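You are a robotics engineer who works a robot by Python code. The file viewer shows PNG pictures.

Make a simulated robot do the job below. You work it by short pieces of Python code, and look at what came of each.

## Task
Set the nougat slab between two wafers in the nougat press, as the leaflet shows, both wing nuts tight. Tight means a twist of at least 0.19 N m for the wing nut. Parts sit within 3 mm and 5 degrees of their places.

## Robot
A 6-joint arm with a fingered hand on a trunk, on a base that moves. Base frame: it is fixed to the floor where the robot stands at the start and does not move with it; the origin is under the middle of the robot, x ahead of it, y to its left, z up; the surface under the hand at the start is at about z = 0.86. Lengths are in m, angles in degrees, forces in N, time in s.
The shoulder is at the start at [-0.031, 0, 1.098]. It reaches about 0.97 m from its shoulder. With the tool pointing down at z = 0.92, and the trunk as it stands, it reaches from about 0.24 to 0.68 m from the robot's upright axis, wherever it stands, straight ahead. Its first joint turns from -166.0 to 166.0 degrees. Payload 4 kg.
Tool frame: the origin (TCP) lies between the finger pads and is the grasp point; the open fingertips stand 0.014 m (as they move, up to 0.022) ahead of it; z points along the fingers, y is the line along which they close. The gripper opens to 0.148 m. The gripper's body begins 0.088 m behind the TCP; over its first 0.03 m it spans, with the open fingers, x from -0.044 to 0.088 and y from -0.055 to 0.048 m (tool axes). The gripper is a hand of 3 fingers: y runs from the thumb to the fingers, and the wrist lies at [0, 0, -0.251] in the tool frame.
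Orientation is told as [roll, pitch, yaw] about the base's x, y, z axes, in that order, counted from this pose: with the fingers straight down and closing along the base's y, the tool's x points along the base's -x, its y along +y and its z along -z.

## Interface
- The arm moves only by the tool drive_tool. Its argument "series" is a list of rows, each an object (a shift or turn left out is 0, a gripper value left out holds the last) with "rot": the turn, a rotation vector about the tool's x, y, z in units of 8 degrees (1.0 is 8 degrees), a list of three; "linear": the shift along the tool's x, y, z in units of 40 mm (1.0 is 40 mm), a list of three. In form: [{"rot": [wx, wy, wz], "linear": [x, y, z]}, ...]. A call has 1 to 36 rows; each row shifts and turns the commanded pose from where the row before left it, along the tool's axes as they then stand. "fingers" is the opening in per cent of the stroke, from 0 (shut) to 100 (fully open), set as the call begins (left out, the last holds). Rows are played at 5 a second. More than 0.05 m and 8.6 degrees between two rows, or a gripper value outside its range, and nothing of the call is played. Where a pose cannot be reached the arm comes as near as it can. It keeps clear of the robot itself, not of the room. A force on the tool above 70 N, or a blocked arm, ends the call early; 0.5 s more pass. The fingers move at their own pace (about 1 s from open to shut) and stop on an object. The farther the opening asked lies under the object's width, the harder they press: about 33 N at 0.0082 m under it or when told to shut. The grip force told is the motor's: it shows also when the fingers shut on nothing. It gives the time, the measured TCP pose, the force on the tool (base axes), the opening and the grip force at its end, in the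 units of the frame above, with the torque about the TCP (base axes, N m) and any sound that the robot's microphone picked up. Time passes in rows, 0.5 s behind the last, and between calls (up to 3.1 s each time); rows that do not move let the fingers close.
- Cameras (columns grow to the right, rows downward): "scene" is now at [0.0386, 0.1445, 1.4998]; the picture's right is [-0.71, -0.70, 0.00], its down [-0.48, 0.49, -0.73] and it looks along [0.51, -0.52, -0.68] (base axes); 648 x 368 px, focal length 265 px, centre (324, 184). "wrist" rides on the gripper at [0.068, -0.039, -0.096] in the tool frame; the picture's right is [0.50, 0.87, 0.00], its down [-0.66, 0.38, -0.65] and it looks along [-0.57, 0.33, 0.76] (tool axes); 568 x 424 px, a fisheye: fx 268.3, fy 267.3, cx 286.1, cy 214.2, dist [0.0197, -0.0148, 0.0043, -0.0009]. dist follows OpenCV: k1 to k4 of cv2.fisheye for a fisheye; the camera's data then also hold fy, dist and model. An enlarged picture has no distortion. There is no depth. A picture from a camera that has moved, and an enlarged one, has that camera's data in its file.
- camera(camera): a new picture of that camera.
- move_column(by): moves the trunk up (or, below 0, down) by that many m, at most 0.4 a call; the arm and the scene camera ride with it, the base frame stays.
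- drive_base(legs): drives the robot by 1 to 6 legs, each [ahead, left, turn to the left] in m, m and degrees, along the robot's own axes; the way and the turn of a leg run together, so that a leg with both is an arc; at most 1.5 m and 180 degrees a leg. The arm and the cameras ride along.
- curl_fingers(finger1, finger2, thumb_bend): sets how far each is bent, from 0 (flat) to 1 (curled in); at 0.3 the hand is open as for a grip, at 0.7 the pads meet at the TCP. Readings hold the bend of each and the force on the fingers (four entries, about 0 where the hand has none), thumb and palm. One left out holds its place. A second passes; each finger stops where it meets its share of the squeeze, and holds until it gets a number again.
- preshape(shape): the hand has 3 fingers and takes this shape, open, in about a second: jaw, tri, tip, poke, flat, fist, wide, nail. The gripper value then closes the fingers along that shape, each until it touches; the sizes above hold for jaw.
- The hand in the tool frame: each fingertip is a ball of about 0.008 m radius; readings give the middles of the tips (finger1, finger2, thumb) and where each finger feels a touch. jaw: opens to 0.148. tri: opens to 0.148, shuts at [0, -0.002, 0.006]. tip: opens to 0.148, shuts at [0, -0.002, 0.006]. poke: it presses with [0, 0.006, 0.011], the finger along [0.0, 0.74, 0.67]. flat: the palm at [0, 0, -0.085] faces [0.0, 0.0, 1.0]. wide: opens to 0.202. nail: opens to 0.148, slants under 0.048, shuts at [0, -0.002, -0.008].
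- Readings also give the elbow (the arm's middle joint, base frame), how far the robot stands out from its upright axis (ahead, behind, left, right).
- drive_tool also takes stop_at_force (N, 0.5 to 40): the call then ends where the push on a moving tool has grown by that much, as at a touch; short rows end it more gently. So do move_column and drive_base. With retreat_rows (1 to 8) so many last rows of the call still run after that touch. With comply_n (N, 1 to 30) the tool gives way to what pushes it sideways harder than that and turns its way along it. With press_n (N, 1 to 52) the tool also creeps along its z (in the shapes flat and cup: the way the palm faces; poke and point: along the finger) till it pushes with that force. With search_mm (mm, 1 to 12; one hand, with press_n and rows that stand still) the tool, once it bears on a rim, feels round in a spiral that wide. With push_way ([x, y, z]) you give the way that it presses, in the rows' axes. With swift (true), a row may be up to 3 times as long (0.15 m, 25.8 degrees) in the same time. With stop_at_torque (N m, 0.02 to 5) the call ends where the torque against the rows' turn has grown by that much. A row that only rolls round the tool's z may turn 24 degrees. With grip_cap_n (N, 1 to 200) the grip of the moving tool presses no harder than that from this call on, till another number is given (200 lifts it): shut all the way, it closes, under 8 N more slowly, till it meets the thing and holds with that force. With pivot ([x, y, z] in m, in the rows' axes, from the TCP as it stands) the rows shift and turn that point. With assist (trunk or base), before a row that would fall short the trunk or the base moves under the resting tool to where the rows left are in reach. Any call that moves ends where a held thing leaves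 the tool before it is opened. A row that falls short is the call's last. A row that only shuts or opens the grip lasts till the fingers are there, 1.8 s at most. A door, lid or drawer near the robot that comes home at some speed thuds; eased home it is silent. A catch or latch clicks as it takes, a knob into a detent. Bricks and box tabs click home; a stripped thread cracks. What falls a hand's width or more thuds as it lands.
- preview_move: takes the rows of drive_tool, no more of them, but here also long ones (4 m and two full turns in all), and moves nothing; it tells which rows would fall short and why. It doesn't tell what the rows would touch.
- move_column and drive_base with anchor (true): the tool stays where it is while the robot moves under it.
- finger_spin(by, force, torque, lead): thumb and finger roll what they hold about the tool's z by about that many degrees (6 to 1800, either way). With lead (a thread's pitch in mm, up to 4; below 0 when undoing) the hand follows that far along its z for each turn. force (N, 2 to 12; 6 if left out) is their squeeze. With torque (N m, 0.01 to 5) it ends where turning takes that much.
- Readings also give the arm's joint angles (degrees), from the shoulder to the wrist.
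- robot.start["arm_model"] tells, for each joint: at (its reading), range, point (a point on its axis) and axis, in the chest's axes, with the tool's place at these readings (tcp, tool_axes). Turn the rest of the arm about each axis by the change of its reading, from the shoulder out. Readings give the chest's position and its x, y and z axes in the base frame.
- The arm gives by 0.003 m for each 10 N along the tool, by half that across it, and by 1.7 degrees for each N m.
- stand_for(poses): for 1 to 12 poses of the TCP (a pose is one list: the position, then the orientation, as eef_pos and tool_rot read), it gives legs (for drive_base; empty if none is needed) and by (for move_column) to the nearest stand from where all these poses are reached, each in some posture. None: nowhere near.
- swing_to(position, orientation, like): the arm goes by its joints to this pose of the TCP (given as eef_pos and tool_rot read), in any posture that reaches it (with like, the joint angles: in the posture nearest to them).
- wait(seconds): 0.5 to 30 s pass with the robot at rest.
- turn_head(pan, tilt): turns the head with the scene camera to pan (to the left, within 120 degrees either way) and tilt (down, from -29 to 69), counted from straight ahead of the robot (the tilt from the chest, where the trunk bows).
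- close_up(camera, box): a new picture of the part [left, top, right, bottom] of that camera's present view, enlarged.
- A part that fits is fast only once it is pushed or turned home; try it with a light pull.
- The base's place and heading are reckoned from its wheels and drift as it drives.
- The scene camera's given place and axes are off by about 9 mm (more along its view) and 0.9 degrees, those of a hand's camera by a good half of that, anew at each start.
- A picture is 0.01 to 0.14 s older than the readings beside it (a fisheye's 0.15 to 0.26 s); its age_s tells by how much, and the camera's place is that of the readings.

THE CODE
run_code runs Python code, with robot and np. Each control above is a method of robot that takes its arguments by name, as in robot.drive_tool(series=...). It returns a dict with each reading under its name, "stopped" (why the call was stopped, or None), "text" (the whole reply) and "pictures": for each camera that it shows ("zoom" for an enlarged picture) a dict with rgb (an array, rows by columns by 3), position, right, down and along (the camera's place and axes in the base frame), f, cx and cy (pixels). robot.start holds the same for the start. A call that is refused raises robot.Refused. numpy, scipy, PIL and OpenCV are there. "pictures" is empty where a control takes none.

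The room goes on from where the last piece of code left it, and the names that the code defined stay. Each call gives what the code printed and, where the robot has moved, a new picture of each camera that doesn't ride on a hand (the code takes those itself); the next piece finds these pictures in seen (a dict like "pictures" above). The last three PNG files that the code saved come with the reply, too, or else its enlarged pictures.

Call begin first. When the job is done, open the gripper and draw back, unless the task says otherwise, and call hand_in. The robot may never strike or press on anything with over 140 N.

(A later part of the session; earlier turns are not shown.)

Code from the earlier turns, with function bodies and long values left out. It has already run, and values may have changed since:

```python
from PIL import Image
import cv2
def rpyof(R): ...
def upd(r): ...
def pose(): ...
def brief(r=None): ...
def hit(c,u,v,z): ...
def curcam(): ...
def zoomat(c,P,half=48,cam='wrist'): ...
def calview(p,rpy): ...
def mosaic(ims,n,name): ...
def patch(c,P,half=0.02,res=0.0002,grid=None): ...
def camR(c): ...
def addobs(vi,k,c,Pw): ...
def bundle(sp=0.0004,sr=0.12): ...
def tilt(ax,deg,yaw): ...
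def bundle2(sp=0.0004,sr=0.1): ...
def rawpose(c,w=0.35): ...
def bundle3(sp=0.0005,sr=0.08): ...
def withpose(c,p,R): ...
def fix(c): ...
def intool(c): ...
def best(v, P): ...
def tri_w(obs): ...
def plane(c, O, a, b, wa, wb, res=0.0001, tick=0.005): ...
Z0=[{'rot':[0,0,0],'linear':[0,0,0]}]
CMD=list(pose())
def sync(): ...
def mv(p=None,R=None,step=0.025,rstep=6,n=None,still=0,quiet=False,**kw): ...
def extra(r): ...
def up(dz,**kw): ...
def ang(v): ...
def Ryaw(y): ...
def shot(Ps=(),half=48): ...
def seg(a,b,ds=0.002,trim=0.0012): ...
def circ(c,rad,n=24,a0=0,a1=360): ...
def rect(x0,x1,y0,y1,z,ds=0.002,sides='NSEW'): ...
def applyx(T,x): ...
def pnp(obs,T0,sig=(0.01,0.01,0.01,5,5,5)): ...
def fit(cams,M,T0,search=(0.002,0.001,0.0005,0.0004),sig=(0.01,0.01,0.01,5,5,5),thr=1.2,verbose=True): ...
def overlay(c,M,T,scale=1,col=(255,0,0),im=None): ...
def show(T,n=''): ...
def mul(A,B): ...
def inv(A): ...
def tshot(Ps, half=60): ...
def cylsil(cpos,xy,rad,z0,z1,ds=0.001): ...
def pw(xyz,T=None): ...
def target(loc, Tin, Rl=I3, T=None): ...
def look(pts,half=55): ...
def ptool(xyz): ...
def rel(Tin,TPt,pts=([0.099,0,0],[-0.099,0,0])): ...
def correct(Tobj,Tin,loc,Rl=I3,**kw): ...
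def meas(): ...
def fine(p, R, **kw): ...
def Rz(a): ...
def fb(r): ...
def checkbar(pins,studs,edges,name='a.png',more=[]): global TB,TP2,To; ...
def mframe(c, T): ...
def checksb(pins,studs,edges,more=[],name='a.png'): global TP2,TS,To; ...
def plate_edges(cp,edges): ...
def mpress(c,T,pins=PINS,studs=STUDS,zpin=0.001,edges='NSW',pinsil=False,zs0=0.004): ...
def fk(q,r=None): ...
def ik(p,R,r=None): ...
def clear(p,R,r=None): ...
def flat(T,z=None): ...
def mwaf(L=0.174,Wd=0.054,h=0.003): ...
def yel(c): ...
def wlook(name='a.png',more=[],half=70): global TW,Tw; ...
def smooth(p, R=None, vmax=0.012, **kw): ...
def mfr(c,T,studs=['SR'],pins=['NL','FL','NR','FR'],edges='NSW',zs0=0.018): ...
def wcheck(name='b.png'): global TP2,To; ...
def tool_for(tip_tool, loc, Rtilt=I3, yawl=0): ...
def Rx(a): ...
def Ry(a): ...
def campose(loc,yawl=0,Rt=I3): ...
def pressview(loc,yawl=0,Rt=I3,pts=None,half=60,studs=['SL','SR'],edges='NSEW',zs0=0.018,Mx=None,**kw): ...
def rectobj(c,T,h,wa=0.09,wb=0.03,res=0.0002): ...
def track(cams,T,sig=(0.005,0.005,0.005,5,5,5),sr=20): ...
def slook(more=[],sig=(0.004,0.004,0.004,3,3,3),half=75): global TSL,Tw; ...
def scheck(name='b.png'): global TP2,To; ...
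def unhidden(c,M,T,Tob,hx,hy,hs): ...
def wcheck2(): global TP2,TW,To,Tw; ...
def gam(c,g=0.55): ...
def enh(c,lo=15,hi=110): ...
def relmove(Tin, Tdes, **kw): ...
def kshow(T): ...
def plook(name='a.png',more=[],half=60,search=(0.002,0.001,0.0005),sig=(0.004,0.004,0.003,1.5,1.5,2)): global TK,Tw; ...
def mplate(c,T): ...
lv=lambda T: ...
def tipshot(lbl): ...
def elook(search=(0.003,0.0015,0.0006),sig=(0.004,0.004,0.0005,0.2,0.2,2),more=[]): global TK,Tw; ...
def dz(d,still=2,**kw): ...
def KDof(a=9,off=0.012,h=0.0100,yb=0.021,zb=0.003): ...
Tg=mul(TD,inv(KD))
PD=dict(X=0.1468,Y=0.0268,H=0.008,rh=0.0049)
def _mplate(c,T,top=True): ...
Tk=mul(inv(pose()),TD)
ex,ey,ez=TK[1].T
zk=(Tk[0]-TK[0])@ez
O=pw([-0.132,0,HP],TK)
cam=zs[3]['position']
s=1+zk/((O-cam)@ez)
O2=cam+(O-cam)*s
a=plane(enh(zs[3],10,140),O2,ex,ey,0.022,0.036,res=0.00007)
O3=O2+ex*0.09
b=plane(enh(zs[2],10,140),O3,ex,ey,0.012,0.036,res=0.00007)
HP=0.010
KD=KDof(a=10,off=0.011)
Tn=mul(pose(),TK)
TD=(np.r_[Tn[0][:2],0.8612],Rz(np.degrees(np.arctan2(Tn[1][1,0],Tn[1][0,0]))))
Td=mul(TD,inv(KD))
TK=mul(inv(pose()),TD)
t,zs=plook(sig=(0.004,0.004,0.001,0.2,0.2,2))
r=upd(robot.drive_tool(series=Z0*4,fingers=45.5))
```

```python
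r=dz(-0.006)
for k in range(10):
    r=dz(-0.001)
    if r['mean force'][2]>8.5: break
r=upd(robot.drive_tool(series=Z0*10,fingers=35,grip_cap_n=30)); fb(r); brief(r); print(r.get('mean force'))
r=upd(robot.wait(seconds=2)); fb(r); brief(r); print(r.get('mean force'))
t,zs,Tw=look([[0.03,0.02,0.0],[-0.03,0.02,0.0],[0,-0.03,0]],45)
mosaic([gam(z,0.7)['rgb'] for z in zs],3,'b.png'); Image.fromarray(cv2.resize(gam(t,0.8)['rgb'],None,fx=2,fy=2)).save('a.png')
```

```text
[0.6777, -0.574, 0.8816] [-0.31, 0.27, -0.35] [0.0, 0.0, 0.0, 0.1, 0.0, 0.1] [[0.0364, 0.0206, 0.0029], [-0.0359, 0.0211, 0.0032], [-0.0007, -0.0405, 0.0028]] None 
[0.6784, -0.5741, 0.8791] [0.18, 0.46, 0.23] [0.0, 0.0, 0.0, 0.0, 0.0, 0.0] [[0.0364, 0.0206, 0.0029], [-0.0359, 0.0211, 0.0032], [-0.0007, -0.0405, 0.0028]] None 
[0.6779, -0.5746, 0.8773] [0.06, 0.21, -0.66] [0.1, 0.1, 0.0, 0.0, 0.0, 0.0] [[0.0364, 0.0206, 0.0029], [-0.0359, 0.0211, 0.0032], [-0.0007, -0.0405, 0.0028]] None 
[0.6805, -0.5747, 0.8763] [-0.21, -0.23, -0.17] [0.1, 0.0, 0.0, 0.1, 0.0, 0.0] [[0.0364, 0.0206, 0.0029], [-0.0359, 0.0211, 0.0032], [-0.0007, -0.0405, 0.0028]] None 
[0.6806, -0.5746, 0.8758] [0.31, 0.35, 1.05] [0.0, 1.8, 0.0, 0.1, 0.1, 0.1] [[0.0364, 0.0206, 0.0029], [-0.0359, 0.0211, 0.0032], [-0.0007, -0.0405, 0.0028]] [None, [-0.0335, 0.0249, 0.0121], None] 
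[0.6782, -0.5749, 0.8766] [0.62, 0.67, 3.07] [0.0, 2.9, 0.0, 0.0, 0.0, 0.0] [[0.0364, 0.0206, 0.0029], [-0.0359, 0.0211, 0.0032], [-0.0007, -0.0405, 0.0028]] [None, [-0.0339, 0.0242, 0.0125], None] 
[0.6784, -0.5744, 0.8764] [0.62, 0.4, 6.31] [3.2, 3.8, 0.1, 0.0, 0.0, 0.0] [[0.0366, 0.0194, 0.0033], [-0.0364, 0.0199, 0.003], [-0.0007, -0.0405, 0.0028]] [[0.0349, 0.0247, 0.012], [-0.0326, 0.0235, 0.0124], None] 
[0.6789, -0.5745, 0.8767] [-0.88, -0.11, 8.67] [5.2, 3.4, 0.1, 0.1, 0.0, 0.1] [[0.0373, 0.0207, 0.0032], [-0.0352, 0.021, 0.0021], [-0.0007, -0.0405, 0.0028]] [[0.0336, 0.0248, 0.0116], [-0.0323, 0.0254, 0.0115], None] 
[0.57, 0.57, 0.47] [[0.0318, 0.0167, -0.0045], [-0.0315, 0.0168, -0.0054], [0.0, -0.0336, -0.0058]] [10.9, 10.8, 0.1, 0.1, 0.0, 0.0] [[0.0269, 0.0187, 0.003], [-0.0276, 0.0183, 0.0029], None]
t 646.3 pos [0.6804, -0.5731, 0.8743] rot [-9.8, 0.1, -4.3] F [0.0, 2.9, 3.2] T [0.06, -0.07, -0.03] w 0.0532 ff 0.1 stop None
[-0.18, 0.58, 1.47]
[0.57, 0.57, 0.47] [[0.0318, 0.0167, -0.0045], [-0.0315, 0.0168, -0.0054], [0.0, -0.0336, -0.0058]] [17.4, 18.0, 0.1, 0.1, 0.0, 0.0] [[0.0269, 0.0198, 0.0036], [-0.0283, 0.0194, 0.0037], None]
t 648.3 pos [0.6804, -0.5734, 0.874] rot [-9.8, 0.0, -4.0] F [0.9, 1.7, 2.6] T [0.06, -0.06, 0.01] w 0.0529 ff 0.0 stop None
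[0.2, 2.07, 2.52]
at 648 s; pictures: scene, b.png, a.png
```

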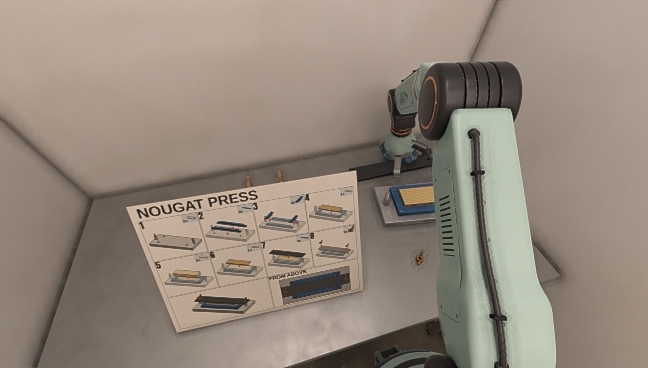

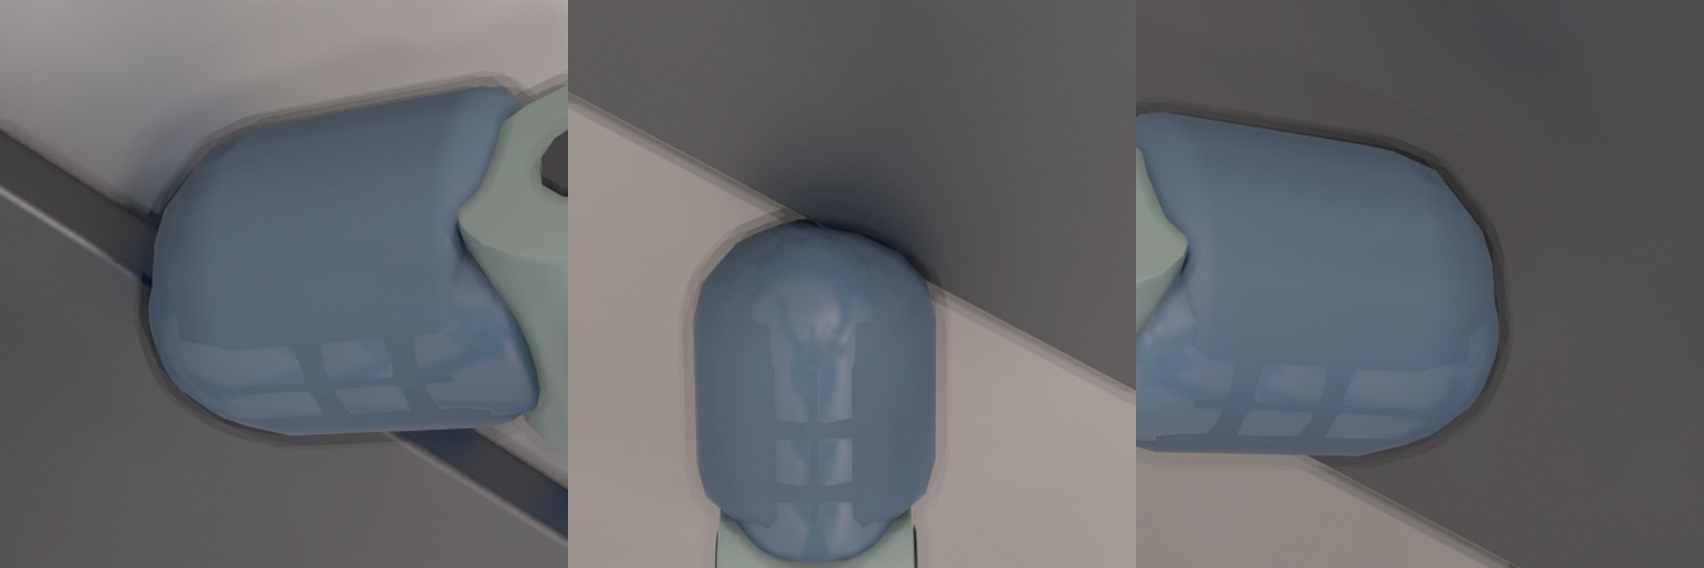

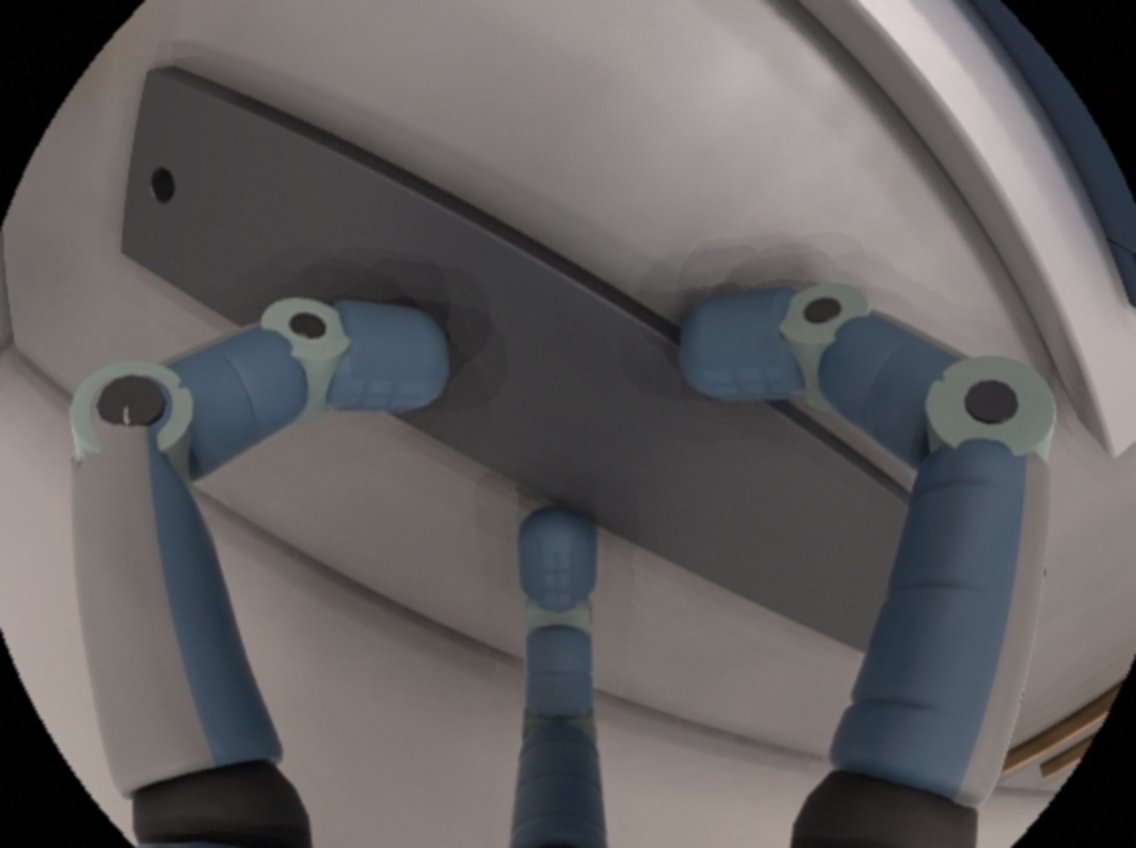

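```python
sync()
for k in range(6):
    r=dz(0.001)
    if r['stopped']: break
r=upd(robot.wait(seconds=2)); fb(r); brief(r); print(r.get('mean force'))
Image.fromarray(cv2.resize(gam(curcam(),0.8)['rgb'],None,fx=2,fy=2)).save('a.png')
```

```text
[0.6795, -0.5741, 0.8728] [0.35, 1.11, 0.26] [20.7, 21.0, 0.0, 0.0, 0.1, 0.0] [[0.0318, 0.0167, -0.0045], [-0.0315, 0.0168, -0.0054], [0.0, -0.0336, -0.0058]] [[0.0269, 0.0189, 0.0028], [-0.027, 0.0183, 0.0031], None] 
[0.6795, -0.5743, 0.8729] [-0.12, 0.2, -2.85] [24.3, 24.0, 0.1, 0.0, 0.0, 0.0] [[0.0318, 0.0167, -0.0045], [-0.0315, 0.0168, -0.0054], [0.0, -0.0336, -0.0058]] [[0.0266, 0.0198, 0.0033], [-0.0264, 0.0194, 0.0028], None] 
[0.6789, -0.5759, 0.8746] [0.18, 0.16, -4.06] [27.4, 27.6, 0.1, 0.0, 0.0, 0.0] [[0.0314, 0.0179, -0.0045], [-0.0315, 0.0168, -0.0054], [-0.0001, -0.0326, -0.0065]] [[0.0272, 0.0203, 0.0032], [-0.0269, 0.0197, 0.0028], None] 
[0.6798, -0.5759, 0.8747] [0.23, -0.19, -4.38] [29.0, 28.9, 0.0, 0.0, 0.0, 0.0] [[0.0314, 0.0179, -0.0045], [-0.0315, 0.0168, -0.0054], [-0.0001, -0.0326, -0.0065]] [[0.0277, 0.0203, 0.0033], [-0.0265, 0.0199, 0.0028], None] 
[0.6782, -0.576, 0.8767] [0.01, 0.21, -4.07] [29.1, 29.1, 0.0, 0.0, 0.0, 0.0] [[0.0314, 0.0179, -0.0045], [-0.032, 0.0187, -0.0048], [-0.0001, -0.0326, -0.0065]] [[0.0264, 0.0208, 0.0034], [-0.0271, 0.0211, 0.0026], None] 
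[0.6782, -0.576, 0.8767] [0.26, -0.36, -3.95] [29.0, 29.0, 0.0, 0.1, 0.0, 0.0] [[0.0314, 0.0179, -0.0045], [-0.032, 0.0187, -0.0048], [-0.0001, -0.0326, -0.0065]] [[0.0264, 0.021, 0.0024], [-0.0269, 0.0213, 0.0039], None] 
[0.57, 0.57, 0.47] [[0.0314, 0.0191, -0.0044], [-0.032, 0.0187, -0.0048], [-0.0001, -0.0326, -0.0065]] [28.8, 29.0, 0.0, 0.0, 0.1, 0.0] [[0.0271, 0.0207, 0.0029], [-0.0262, 0.0208, 0.0034], None]
t 656.4 pos [0.6772, -0.5759, 0.8761] rot [-10.2, 0.2, -4.2] F [-0.4, -0.1, -5.1] T [-0.1, -0.04, -0.01] w 0.0537 ff 0.1 stop None
[-0.13, 0.0, -4.16]
at 656 s; pictures: scene, a.png
```

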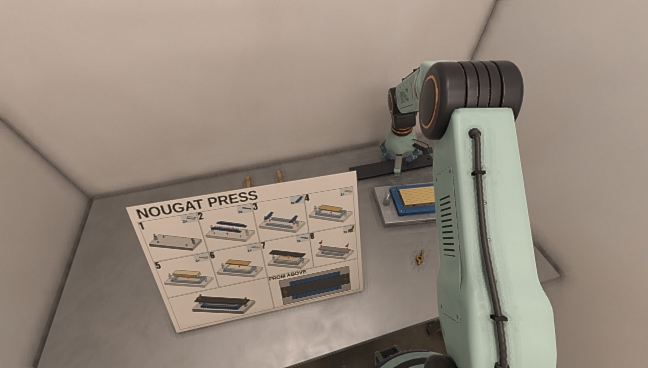

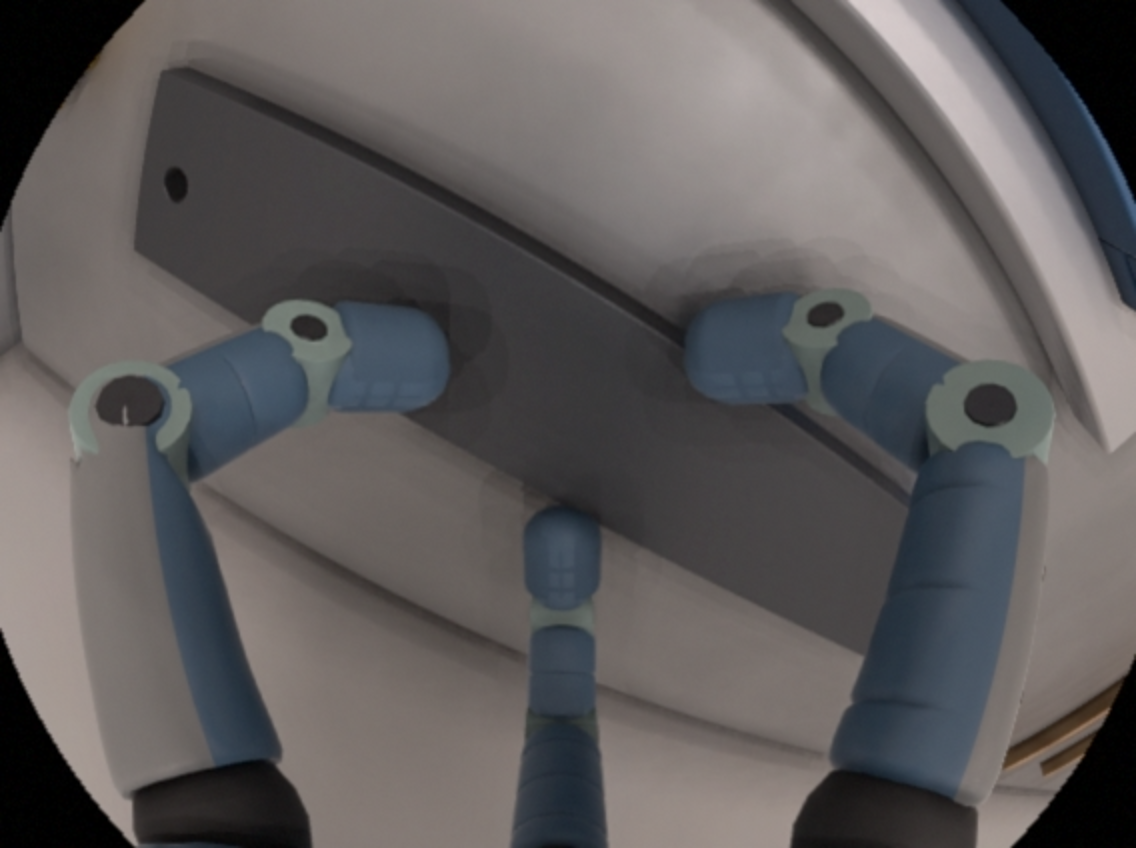

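```python
r=dz(0.003); r=dz(0.003)
KD=KDof(a=10,off=0.009,h=0.0156,yb=0.0187,zb=-0.0046); TK=KD
def chordz(): 
    q=TK[1].T@(np.array([0,0.0208,0.0031])-TK[0]); print('   nail in plate frame mm',(q*1000).round(2))
t,zs=plook(search=(0.004,0.002,0.001,0.0005),sig=(0.004,0.004,0.003,2,2,2)); t,zs=plook(); chordz()
r=upd(robot.wait(seconds=10)); fb(r); print(r.get('mean force')); t,zs=plook(); chordz()
p0=CMD[0].copy()
for d in ([0.012,0,0],[-0.012,0,0],[0,0.012,0],[0,-0.012,0],[0,0,0.008],[0,0,0]): mv(p0+d,step=0.01,quiet=True)
r=upd(robot.wait(seconds=1)); fb(r); print(r.get('mean force')); t,zs=plook(); chordz()
```

```text
[0.6794, -0.5766, 0.8806] [0.05, 0.03, -3.71] [28.4, 28.6, 0.1, 0.0, 0.0, 0.0] [[0.0314, 0.0191, -0.0044], [-0.032, 0.0187, -0.0048], [-0.0001, -0.0326, -0.0065]] [[0.0277, 0.0216, 0.0027], [-0.0268, 0.0215, 0.0043], None] 
[0.678, -0.5762, 0.8841] [0.0, -0.04, -4.09] [28.3, 28.4, 0.1, 0.0, 0.0, 0.0] [[0.0314, 0.0191, -0.0044], [-0.032, 0.0187, -0.0048], [-0.0001, -0.0326, -0.0065]] [[0.0268, 0.0208, 0.0027], [-0.0265, 0.0212, 0.004], None] 
fit n 436 of 269 median res 0.4 inl 0.91 dx mm [-0.25 -9.88  1.71] deg [-2.28  0.33 -0.66]
plate vs wanted (plate axes): mm [-10.02  -0.25   0.03] deg [ 0.44 -2.28  0.59]
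fit n 420 of 269 median res 0.4 inl 0.91 dx mm [ 0.02 -0.07  0.01] deg [-0.03 -0.06 -0.01]
plate vs wanted (plate axes): mm [-10.1   -0.23   0.04] deg [ 0.38 -2.31  0.62]
   nail in plate frame mm [2.14 0.26 7.53]
[0.57, 0.57, 0.47] [[0.0316, 0.0185, -0.0045], [-0.0317, 0.0182, -0.005], [-0.0001, -0.0326, -0.0065]] [27.4, 27.5, 0.1, 0.0, 0.0, 0.0] [[0.026, 0.0214, 0.0035], [-0.0269, 0.0211, 0.0043], None]
[0.08, -0.03, -4.09]
fit n 420 of 269 median res 0.43 inl 0.92 dx mm [-0.05 -0.14  0.04] deg [-0.27  0.04  0.07]
plate vs wanted (plate axes): mm [-10.24  -0.28   0.02] deg [ 0.41 -2.58  0.54]
   nail in plate frame mm [2.32 0.32 7.53]
[0.57, 0.57, 0.47] [[0.0316, 0.0185, -0.0045], [-0.032, 0.0187, -0.0048], [-0.0001, -0.0326, -0.0065]] [27.4, 27.6, 0.1, 0.0, 0.0, 0.1] [[0.027, 0.0202, 0.0026], [-0.0267, 0.0207, 0.0042], None]
[-0.07, 0.04, -3.95]
fit n 451 of 269 median res 0.43 inl 0.91 dx mm [-0.01  0.18  0.1 ] deg [-0.57  0.06  0.01]
plate vs wanted (plate axes): mm [-10.08  -0.3   -0.11] deg [ 0.46 -3.16  0.52]
   nail in plate frame mm [2.24 0.34 7.65]
at 674 s; pictures: scene, a.png, b.png
```

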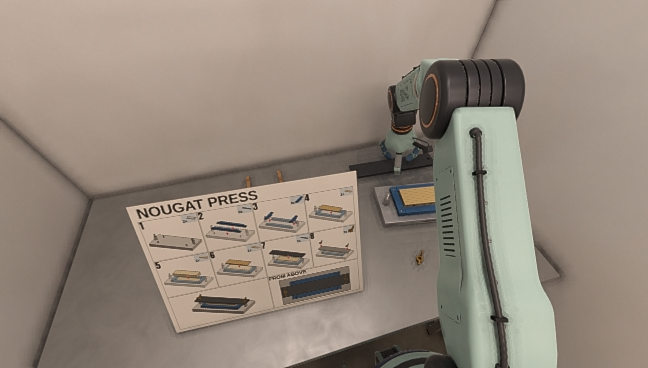

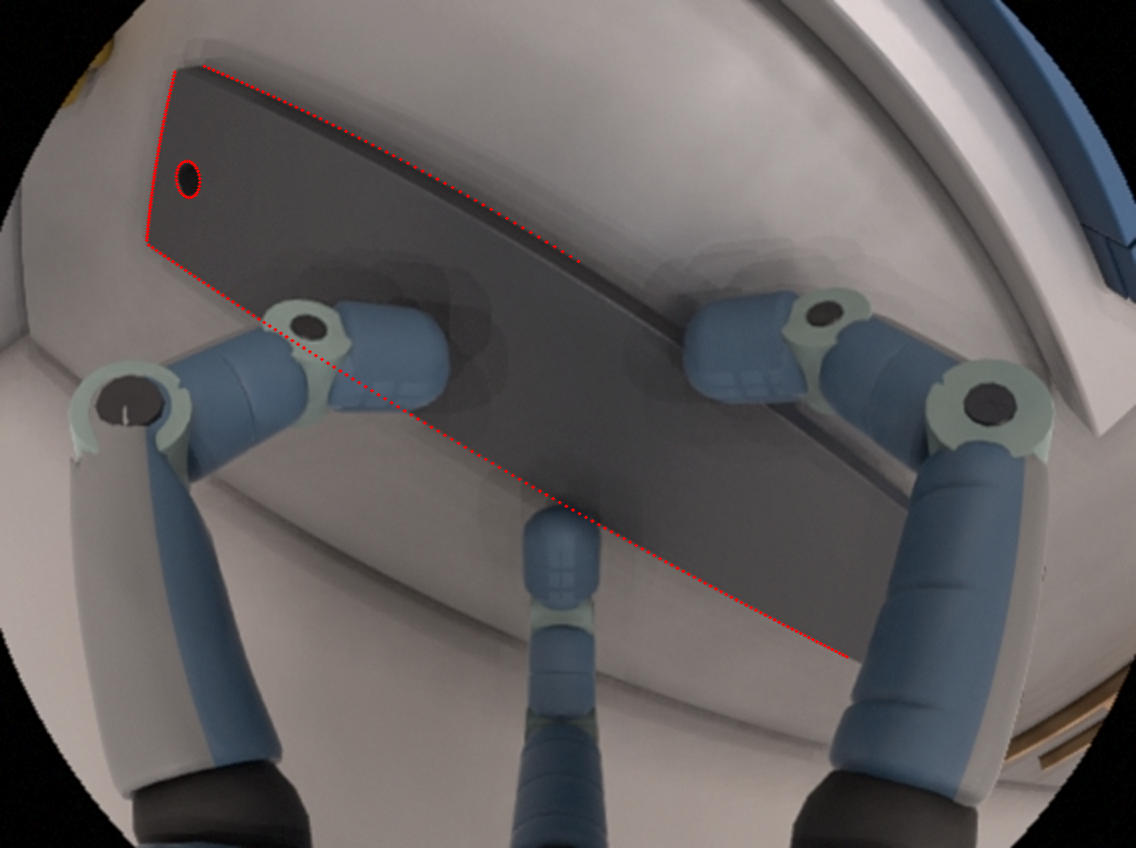

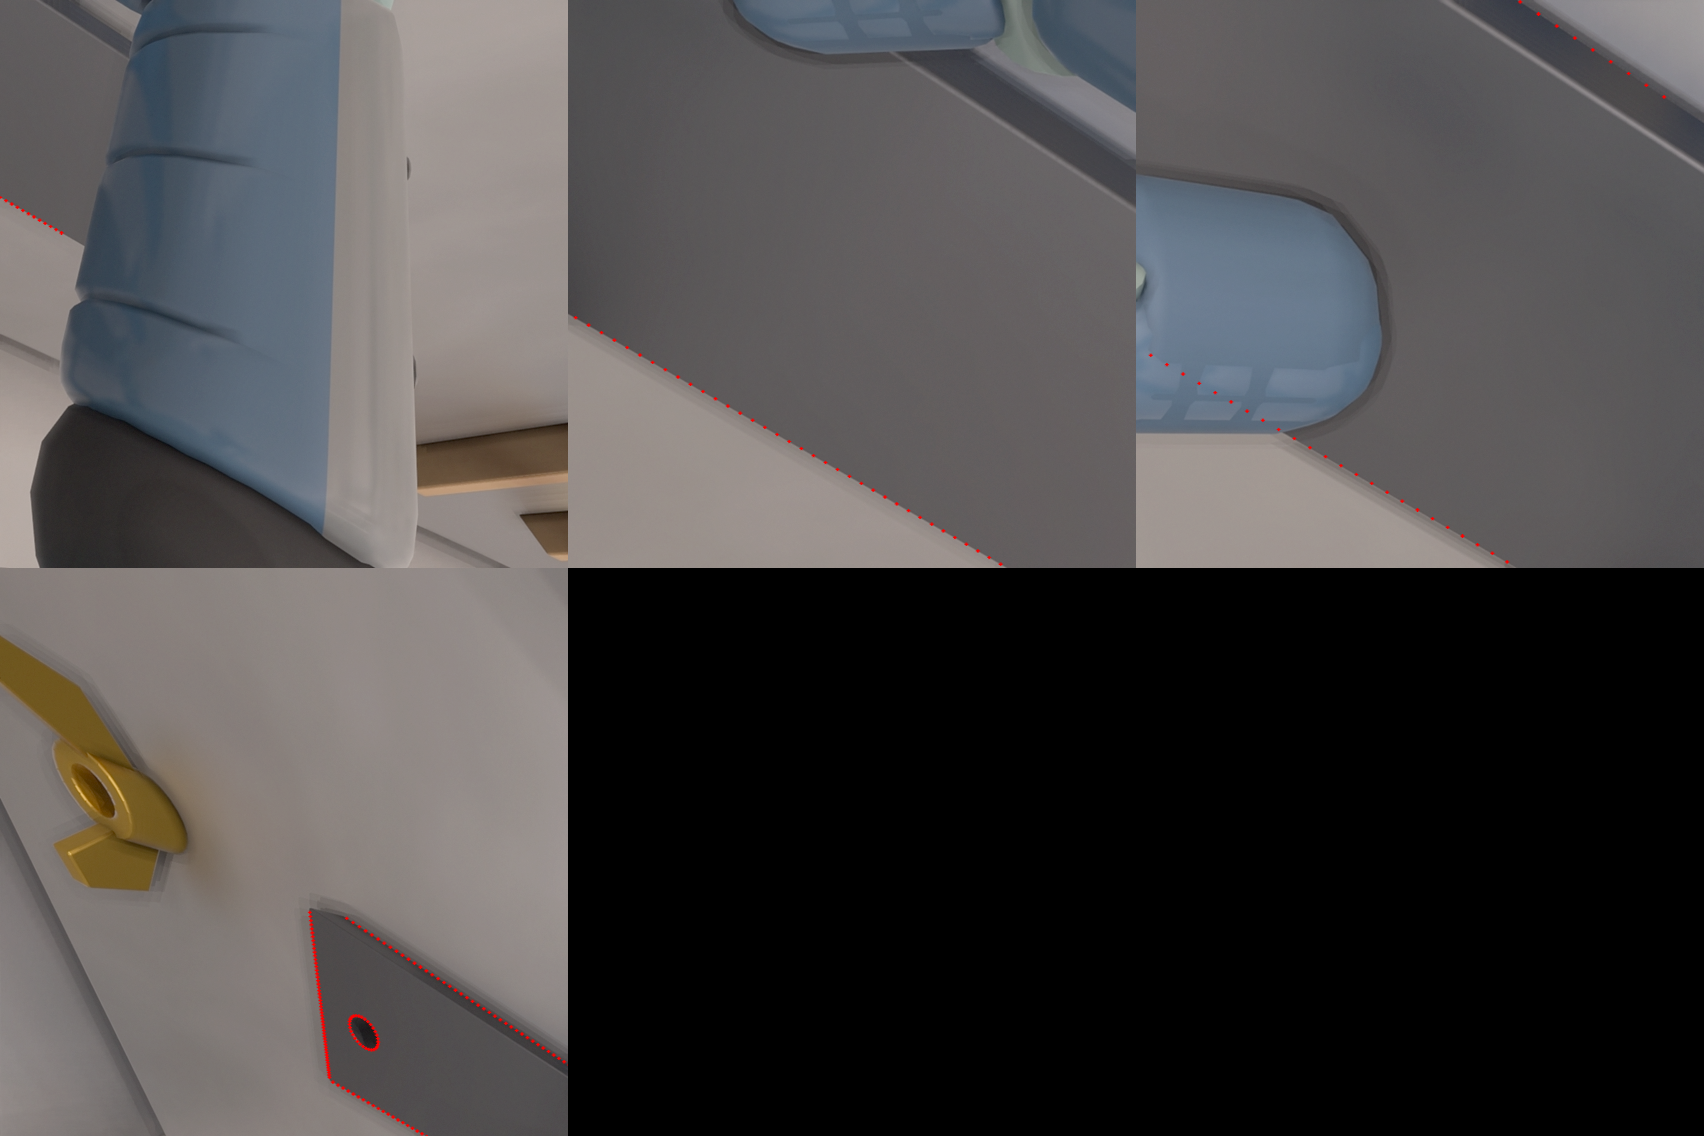

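```python
r=dz(-0.003); r=dz(-0.002)
for k in range(8):
    r=dz(-0.001)
    if r['mean force'][2]>-0.8: break
t,zs=plook(search=(0.004,0.002,0.001,0.0005),sig=(0.004,0.004,0.003,2,2,2)); chordz()
r=upd(robot.drive_tool(series=[{'linear':(CMD[1].T@[0,0,0.001]/0.04).tolist()}]*4+Z0*4,fingers=53)); fb(r); brief(r); sync()
r=dz(0.006,still=3)
Tn=mul(pose(),TK); TD=(np.r_[(Tw[0]+Tw[1]@TK[0])[:2],0.8608],Rz(np.degrees(np.arctan2(Tn[1][1,0],Tn[1][0,0]))))
TK=mul(inv(pose()),TD); KD=KDof(a=10,off=0.021); t,zs=plook(search=(0.005,0.003,0.001,0.0005),sig=(0.006,0.006,0.001,0.2,0.2,2))
```

```text
[0.6799, -0.5744, 0.8794] [0.34, 0.51, -4.02] [27.4, 27.5, 0.0, 0.0, 0.0, 0.0] [[0.0316, 0.0185, -0.0045], [-0.032, 0.0187, -0.0048], [-0.0001, -0.0326, -0.0065]] [[0.0274, 0.0212, 0.0027], [-0.0268, 0.0204, 0.0038], None] 
[0.6795, -0.5743, 0.8778] [0.17, 0.16, -3.61] [27.4, 27.4, 0.1, 0.0, 0.0, 0.0] [[0.0316, 0.0185, -0.0045], [-0.032, 0.0187, -0.0048], [-0.0001, -0.0326, -0.0065]] [[0.0269, 0.0203, 0.0029], [-0.0267, 0.0203, 0.0038], None] 
[0.6795, -0.5743, 0.8779] [-0.02, -0.11, -4.04] [27.4, 27.5, 0.0, 0.0, 0.0, 0.0] [[0.0316, 0.0185, -0.0045], [-0.032, 0.0187, -0.0048], [-0.0001, -0.0326, -0.0065]] [[0.0266, 0.0208, 0.003], [-0.0274, 0.0213, 0.0042], None] 
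[0.6791, -0.5741, 0.8774] [0.27, 0.13, -4.61] [27.4, 27.6, 0.1, 0.0, 0.0, 0.0] [[0.0316, 0.0185, -0.0045], [-0.032, 0.0187, -0.0048], [-0.0001, -0.0326, -0.0065]] [[0.0274, 0.0215, 0.0021], [-0.0274, 0.0207, 0.0043], None] 
[0.6798, -0.5749, 0.8753] [-0.4, 0.42, -4.03] [27.4, 27.5, 0.0, 0.0, 0.0, 0.1] [[0.0316, 0.0185, -0.0045], [-0.032, 0.0187, -0.0048], [-0.0001, -0.0326, -0.0065]] [[0.0266, 0.0205, 0.0036], [-0.0268, 0.0217, 0.0048], None] 
[0.6788, -0.5758, 0.875] [-0.13, 0.3, -2.23] [27.4, 27.3, 0.0, 0.1, 0.0, 0.1] [[0.0316, 0.0185, -0.0045], [-0.032, 0.0187, -0.0048], [-0.0001, -0.0326, -0.0065]] [[0.0266, 0.0204, 0.0028], [-0.0275, 0.0205, 0.0046], None] 
[0.6785, -0.5757, 0.8747] [0.6, 0.41, -0.81] [27.3, 27.9, 0.0, 0.0, 0.1, 0.1] [[0.0316, 0.0185, -0.0045], [-0.032, 0.0187, -0.0048], [-0.0001, -0.0326, -0.0065]] [[0.027, 0.0195, 0.0031], [-0.0268, 0.0215, 0.0033], None] 
[0.6786, -0.5756, 0.8745] [-0.16, -0.05, 2.4] [27.9, 28.5, 0.1, 0.0, 0.0, 0.0] [[0.0316, 0.0185, -0.0045], [-0.032, 0.0187, -0.0048], [-0.0001, -0.0326, -0.0065]] [[0.0266, 0.0203, 0.0031], [-0.0275, 0.0206, 0.0029], None] 
fit n 310 of 269 median res 0.29 inl 0.95 dx mm [-1.26  7.21  1.04] deg [ 3.06 -4.09  0.67]
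plate vs wanted (plate axes): mm [-3.16 -1.55 -2.39] deg [-3.66 -0.07  0.67]
   nail in plate frame mm [-5.08  0.97 10.13]
[0.5, 0.5, 0.49] [[0.0335, 0.0303, 0.0059], [-0.034, 0.0311, 0.0052], [0.0001, -0.0471, 0.0064]] [3.4, 4.1, 0.0, 0.0, 0.1, 0.1] [[0.0294, 0.0343, 0.012], [-0.0307, 0.0351, 0.011], None]
t 681.4 pos [0.6794, -0.5758, 0.8799] rot [-9.7, 0.0, -4.3] F [0.5, -1.6, 6.3] T [0.15, -0.02, -0.05] w 0.0756 ff 0.0 stop None
[0.68, -0.5747, 0.8833] [0.1, -0.04, -0.06] [0.1, 0.0, 0.0, 0.0, 0.1, 0.0] [[0.0406, 0.024, 0.007], [-0.0412, 0.0238, 0.006], [0.0001, -0.0471, 0.0064]] None 
fit n 468 of 269 median res 0.38 inl 0.93 dx mm [-0.13 -6.41  1.94] deg [0.01 0.05 0.06]
plate vs wanted (plate axes): mm [-23.48  -0.95  -6.69] deg [-0.06  0.01  0.61]
at 682 s; pictures: scene, a.png, b.png
```

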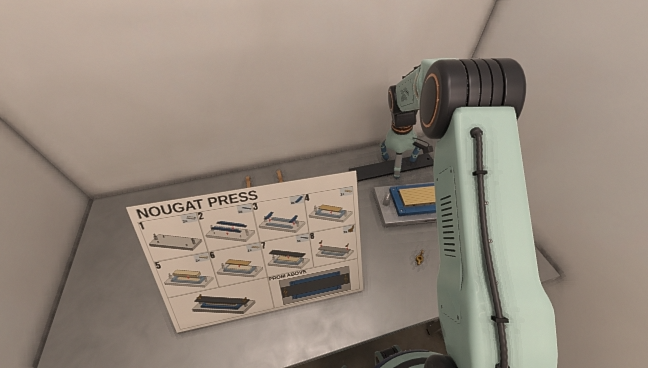

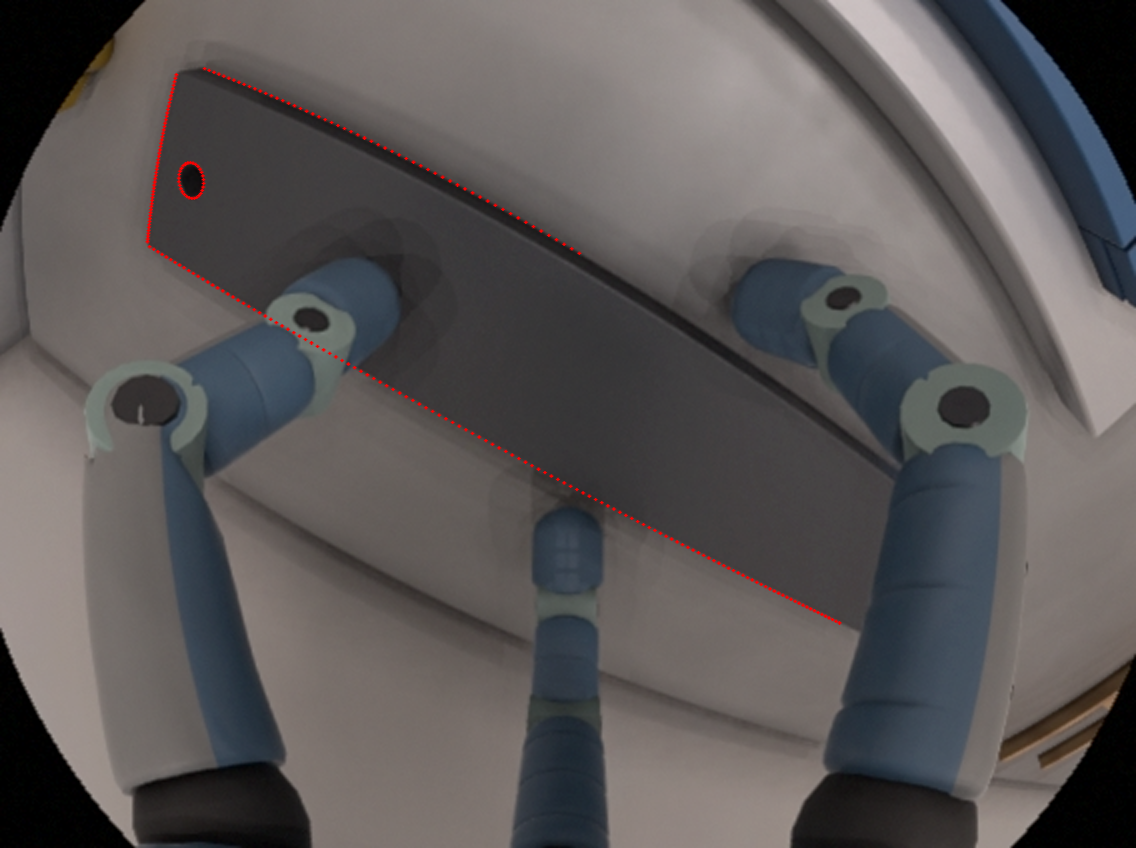

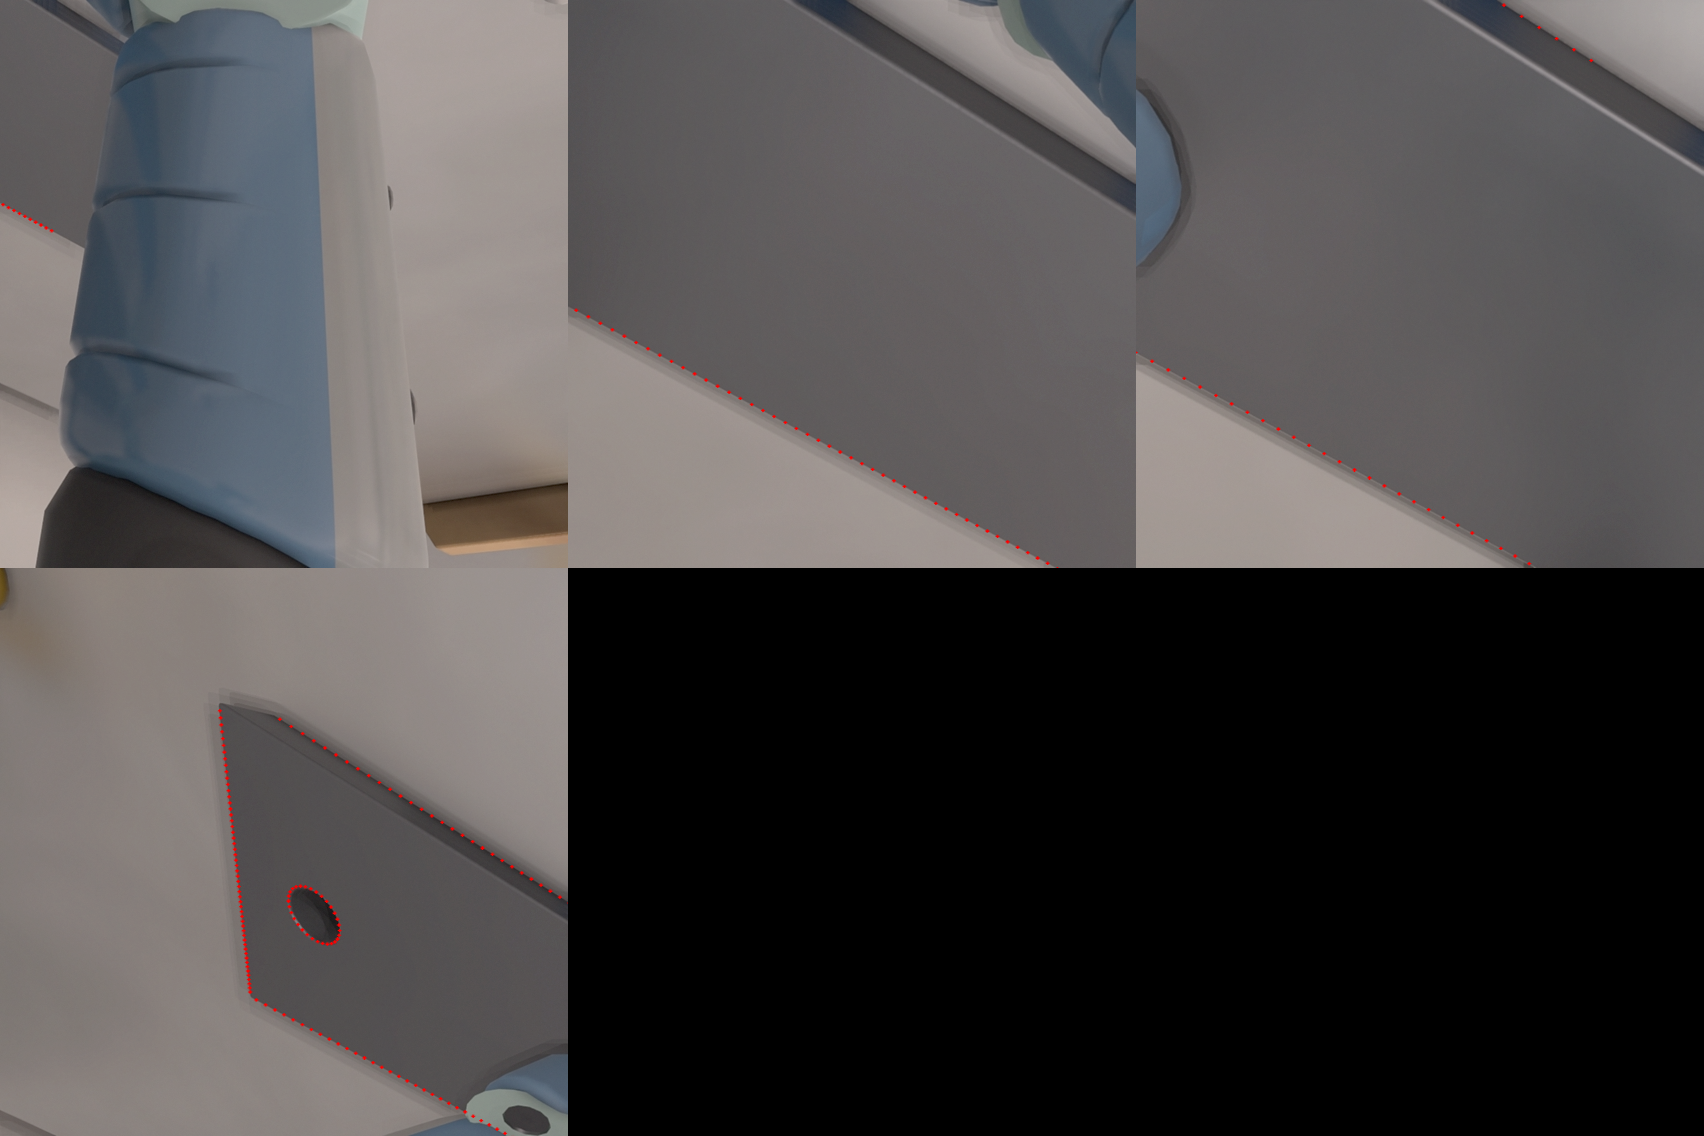

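```python
Tn=mul(pose(),TK); TD=(np.r_[Tn[0][:2],0.8608],Rz(np.degrees(np.arctan2(Tn[1][1,0],Tn[1][0,0])))); show(TD)
KD=KDof(a=10,off=0.023)
Td=mul(TD,inv(KD)); fine(Td[0]+[0,0,0.007],Td[1],step=0.005,still=3)
TK=mul(inv(pose()),TD); t,zs=plook(sig=(0.004,0.004,0.001,0.2,0.2,2))
r=upd(robot.drive_tool(series=Z0*4,fingers=45.5)); fb(r)
r=dz(-0.005)
for k in range(12):
    r=dz(-0.001)
    if r['mean force'][2]>13: break
r=upd(robot.drive_tool(series=Z0*10,fingers=35,grip_cap_n=30)); fb(r); brief(r); print(r.get('mean force'))
r=upd(robot.wait(seconds=4)); fb(r); brief(r); print(r.get('mean force')); sync()
Tn=mul(inv(pose()),TD); TK=(Tn[0]-0.010*Tn[1][:,0],Tn[1])
t,zs=plook(search=(0.006,0.003,0.001,0.0005),sig=(0.006,0.006,0.002,0.5,0.5,2)); chordz()
```

```text
[ 682.21 -557.14  860.8 ] [ 0.    0.   86.41]
t 684.2 pos [0.6777, -0.6012, 0.8846] rot [-10.0, 0.1, -3.7] F [0.4, -0.9, 0.2] T [0.0, 0.0, 0.01] w 0.0787 ff 0.1 stop None
   err [-1.   0.  -2.2] [-0.28  0.23 -0.05] {'mean force': [0.27, -0.03, 0.08]}
fit n 456 of 269 median res 0.34 inl 0.93 dx mm [ 1.65 -0.15  0.81] deg [-0.02  0.08 -0.03]
plate vs wanted (plate axes): mm [ 0.81 -0.05 -7.97] deg [-0.01 -0.02  0.12]
[0.53, 0.53, 0.49] [[0.0368, 0.0209, 0.0034], [-0.0362, 0.0203, 0.0033], [0.0001, -0.0409, 0.0036]] [0.1, 0.0, 0.0, 0.0, 0.1, 0.1] None
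[0.6785, -0.6004, 0.8783] [-0.26, 0.18, -0.02] [0.1, 0.1, 0.1, 0.1, 0.1, 0.0] [[0.0368, 0.0209, 0.0034], [-0.0362, 0.0203, 0.0033], [0.0001, -0.0409, 0.0036]] None 
[0.6783, -0.6009, 0.878] [0.34, 0.35, -0.22] [0.0, 0.1, 0.0, 0.0, 0.0, 0.0] [[0.0368, 0.0209, 0.0034], [-0.0362, 0.0203, 0.0033], [0.0001, -0.0409, 0.0036]] None 
[0.6777, -0.6002, 0.8782] [-0.09, 0.23, 0.36] [0.0, 0.0, 0.0, 0.0, 0.1, 0.1] [[0.0368, 0.0209, 0.0034], [-0.0362, 0.0203, 0.0033], [0.0001, -0.0409, 0.0036]] None 
[0.6776, -0.6003, 0.8779] [-0.29, -0.25, 2.09] [1.0, 0.9, 0.1, 0.0, 0.0, 0.0] [[0.0368, 0.0209, 0.0034], [-0.0362, 0.0203, 0.0033], [0.0001, -0.0409, 0.0036]] [[0.0336, 0.0245, 0.0135], [-0.033, 0.0237, 0.0127], None] 
[0.6782, -0.601, 0.8767] [-0.01, -0.83, 4.12] [2.6, 1.6, 0.1, 0.0, 0.1, 0.0] [[0.0368, 0.0209, 0.0034], [-0.0362, 0.0203, 0.0033], [0.0001, -0.0409, 0.0036]] [[0.0325, 0.0238, 0.0117], [-0.0328, 0.0245, 0.0126], None] 
[0.6782, -0.6012, 0.8769] [-0.11, -0.86, 5.08] [2.9, 2.7, 0.1, 0.0, 0.1, 0.0] [[0.0362, 0.0216, 0.0032], [-0.0357, 0.0215, 0.0029], [0.0001, -0.0409, 0.0036]] [[0.0331, 0.0241, 0.012], [-0.0336, 0.0248, 0.0117], None] 
[0.6782, -0.6012, 0.8769] [-0.12, -0.65, 7.46] [4.0, 3.0, 0.0, 0.0, 0.1, 0.0] [[0.0362, 0.0216, 0.0032], [-0.0357, 0.0215, 0.0029], [0.0001, -0.0409, 0.0036]] [[0.0333, 0.0237, 0.0119], [-0.0336, 0.0242, 0.012], None] 
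[0.6785, -0.6011, 0.8764] [0.3, -0.51, 9.94] [4.3, 5.5, 0.1, 0.1, 0.0, 0.1] [[0.0362, 0.0216, 0.0032], [-0.0357, 0.0215, 0.0029], [0.0001, -0.0409, 0.0036]] [[0.0335, 0.0241, 0.0115], [-0.0336, 0.024, 0.0124], None] 
[0.6779, -0.6011, 0.8766] [0.72, -1.28, 10.84] [6.5, 5.3, 0.1, 0.0, 0.0, 0.1] [[0.0362, 0.0216, 0.0032], [-0.0357, 0.0215, 0.0029], [0.0001, -0.0409, 0.0036]] [[0.0328, 0.0236, 0.0115], [-0.0322, 0.0241, 0.0116], None] 
[0.6783, -0.6006, 0.8769] [-0.33, -2.39, 13.37] [6.3, 6.8, 0.0, 0.0, 0.0, 0.0] [[0.0358, 0.0196, 0.0024], [-0.0354, 0.0197, 0.0027], [0.0001, -0.0409, 0.0036]] [[0.0336, 0.0236, 0.012], [-0.0325, 0.0242, 0.013], None] 
[0.57, 0.57, 0.47] [[0.032, 0.0188, -0.0048], [-0.0324, 0.0184, -0.0046], [-0.0005, -0.0338, -0.0048]] [9.5, 9.6, 0.1, 0.0, 0.1, 0.1] [[0.0271, 0.0201, 0.0024], [-0.0276, 0.0199, 0.0022], None]
t 696.3 pos [0.6781, -0.5978, 0.8729] rot [-9.7, 0.0, -3.6] F [0.1, 3.9, 6.8] T [0.18, -0.04, 0.03] w 0.0536 ff 0.1 stop None
[0.06, -0.05, 3.43]
[0.57, 0.57, 0.47] [[0.0315, 0.017, -0.0053], [-0.0314, 0.017, -0.005], [0.0011, -0.0341, -0.006]] [23.5, 23.7, 0.1, 0.0, 0.1, 0.1] [[0.0275, 0.0194, 0.003], [-0.0269, 0.0188, 0.0026], None]
t 700.3 pos [0.6787, -0.5987, 0.8725] rot [-9.7, 0.1, -3.7] F [-0.7, 2.4, 3.5] T [0.11, -0.04, -0.02] w 0.0528 ff 0.2 stop None
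[0.11, 2.82, 5.06]
fit n 453 of 269 median res 0.38 inl 0.93 dx mm [ 0.57  4.5  -0.35] deg [-0.14  0.08 -0.04]
plate vs wanted (plate axes): mm [-7.03 -0.28  4.3 ] deg [-0.02  0.16  0.13]
   nail in plate frame mm [-16.2    0.32   5.59]
at 700 s; pictures: scene, a.png, b.png
```

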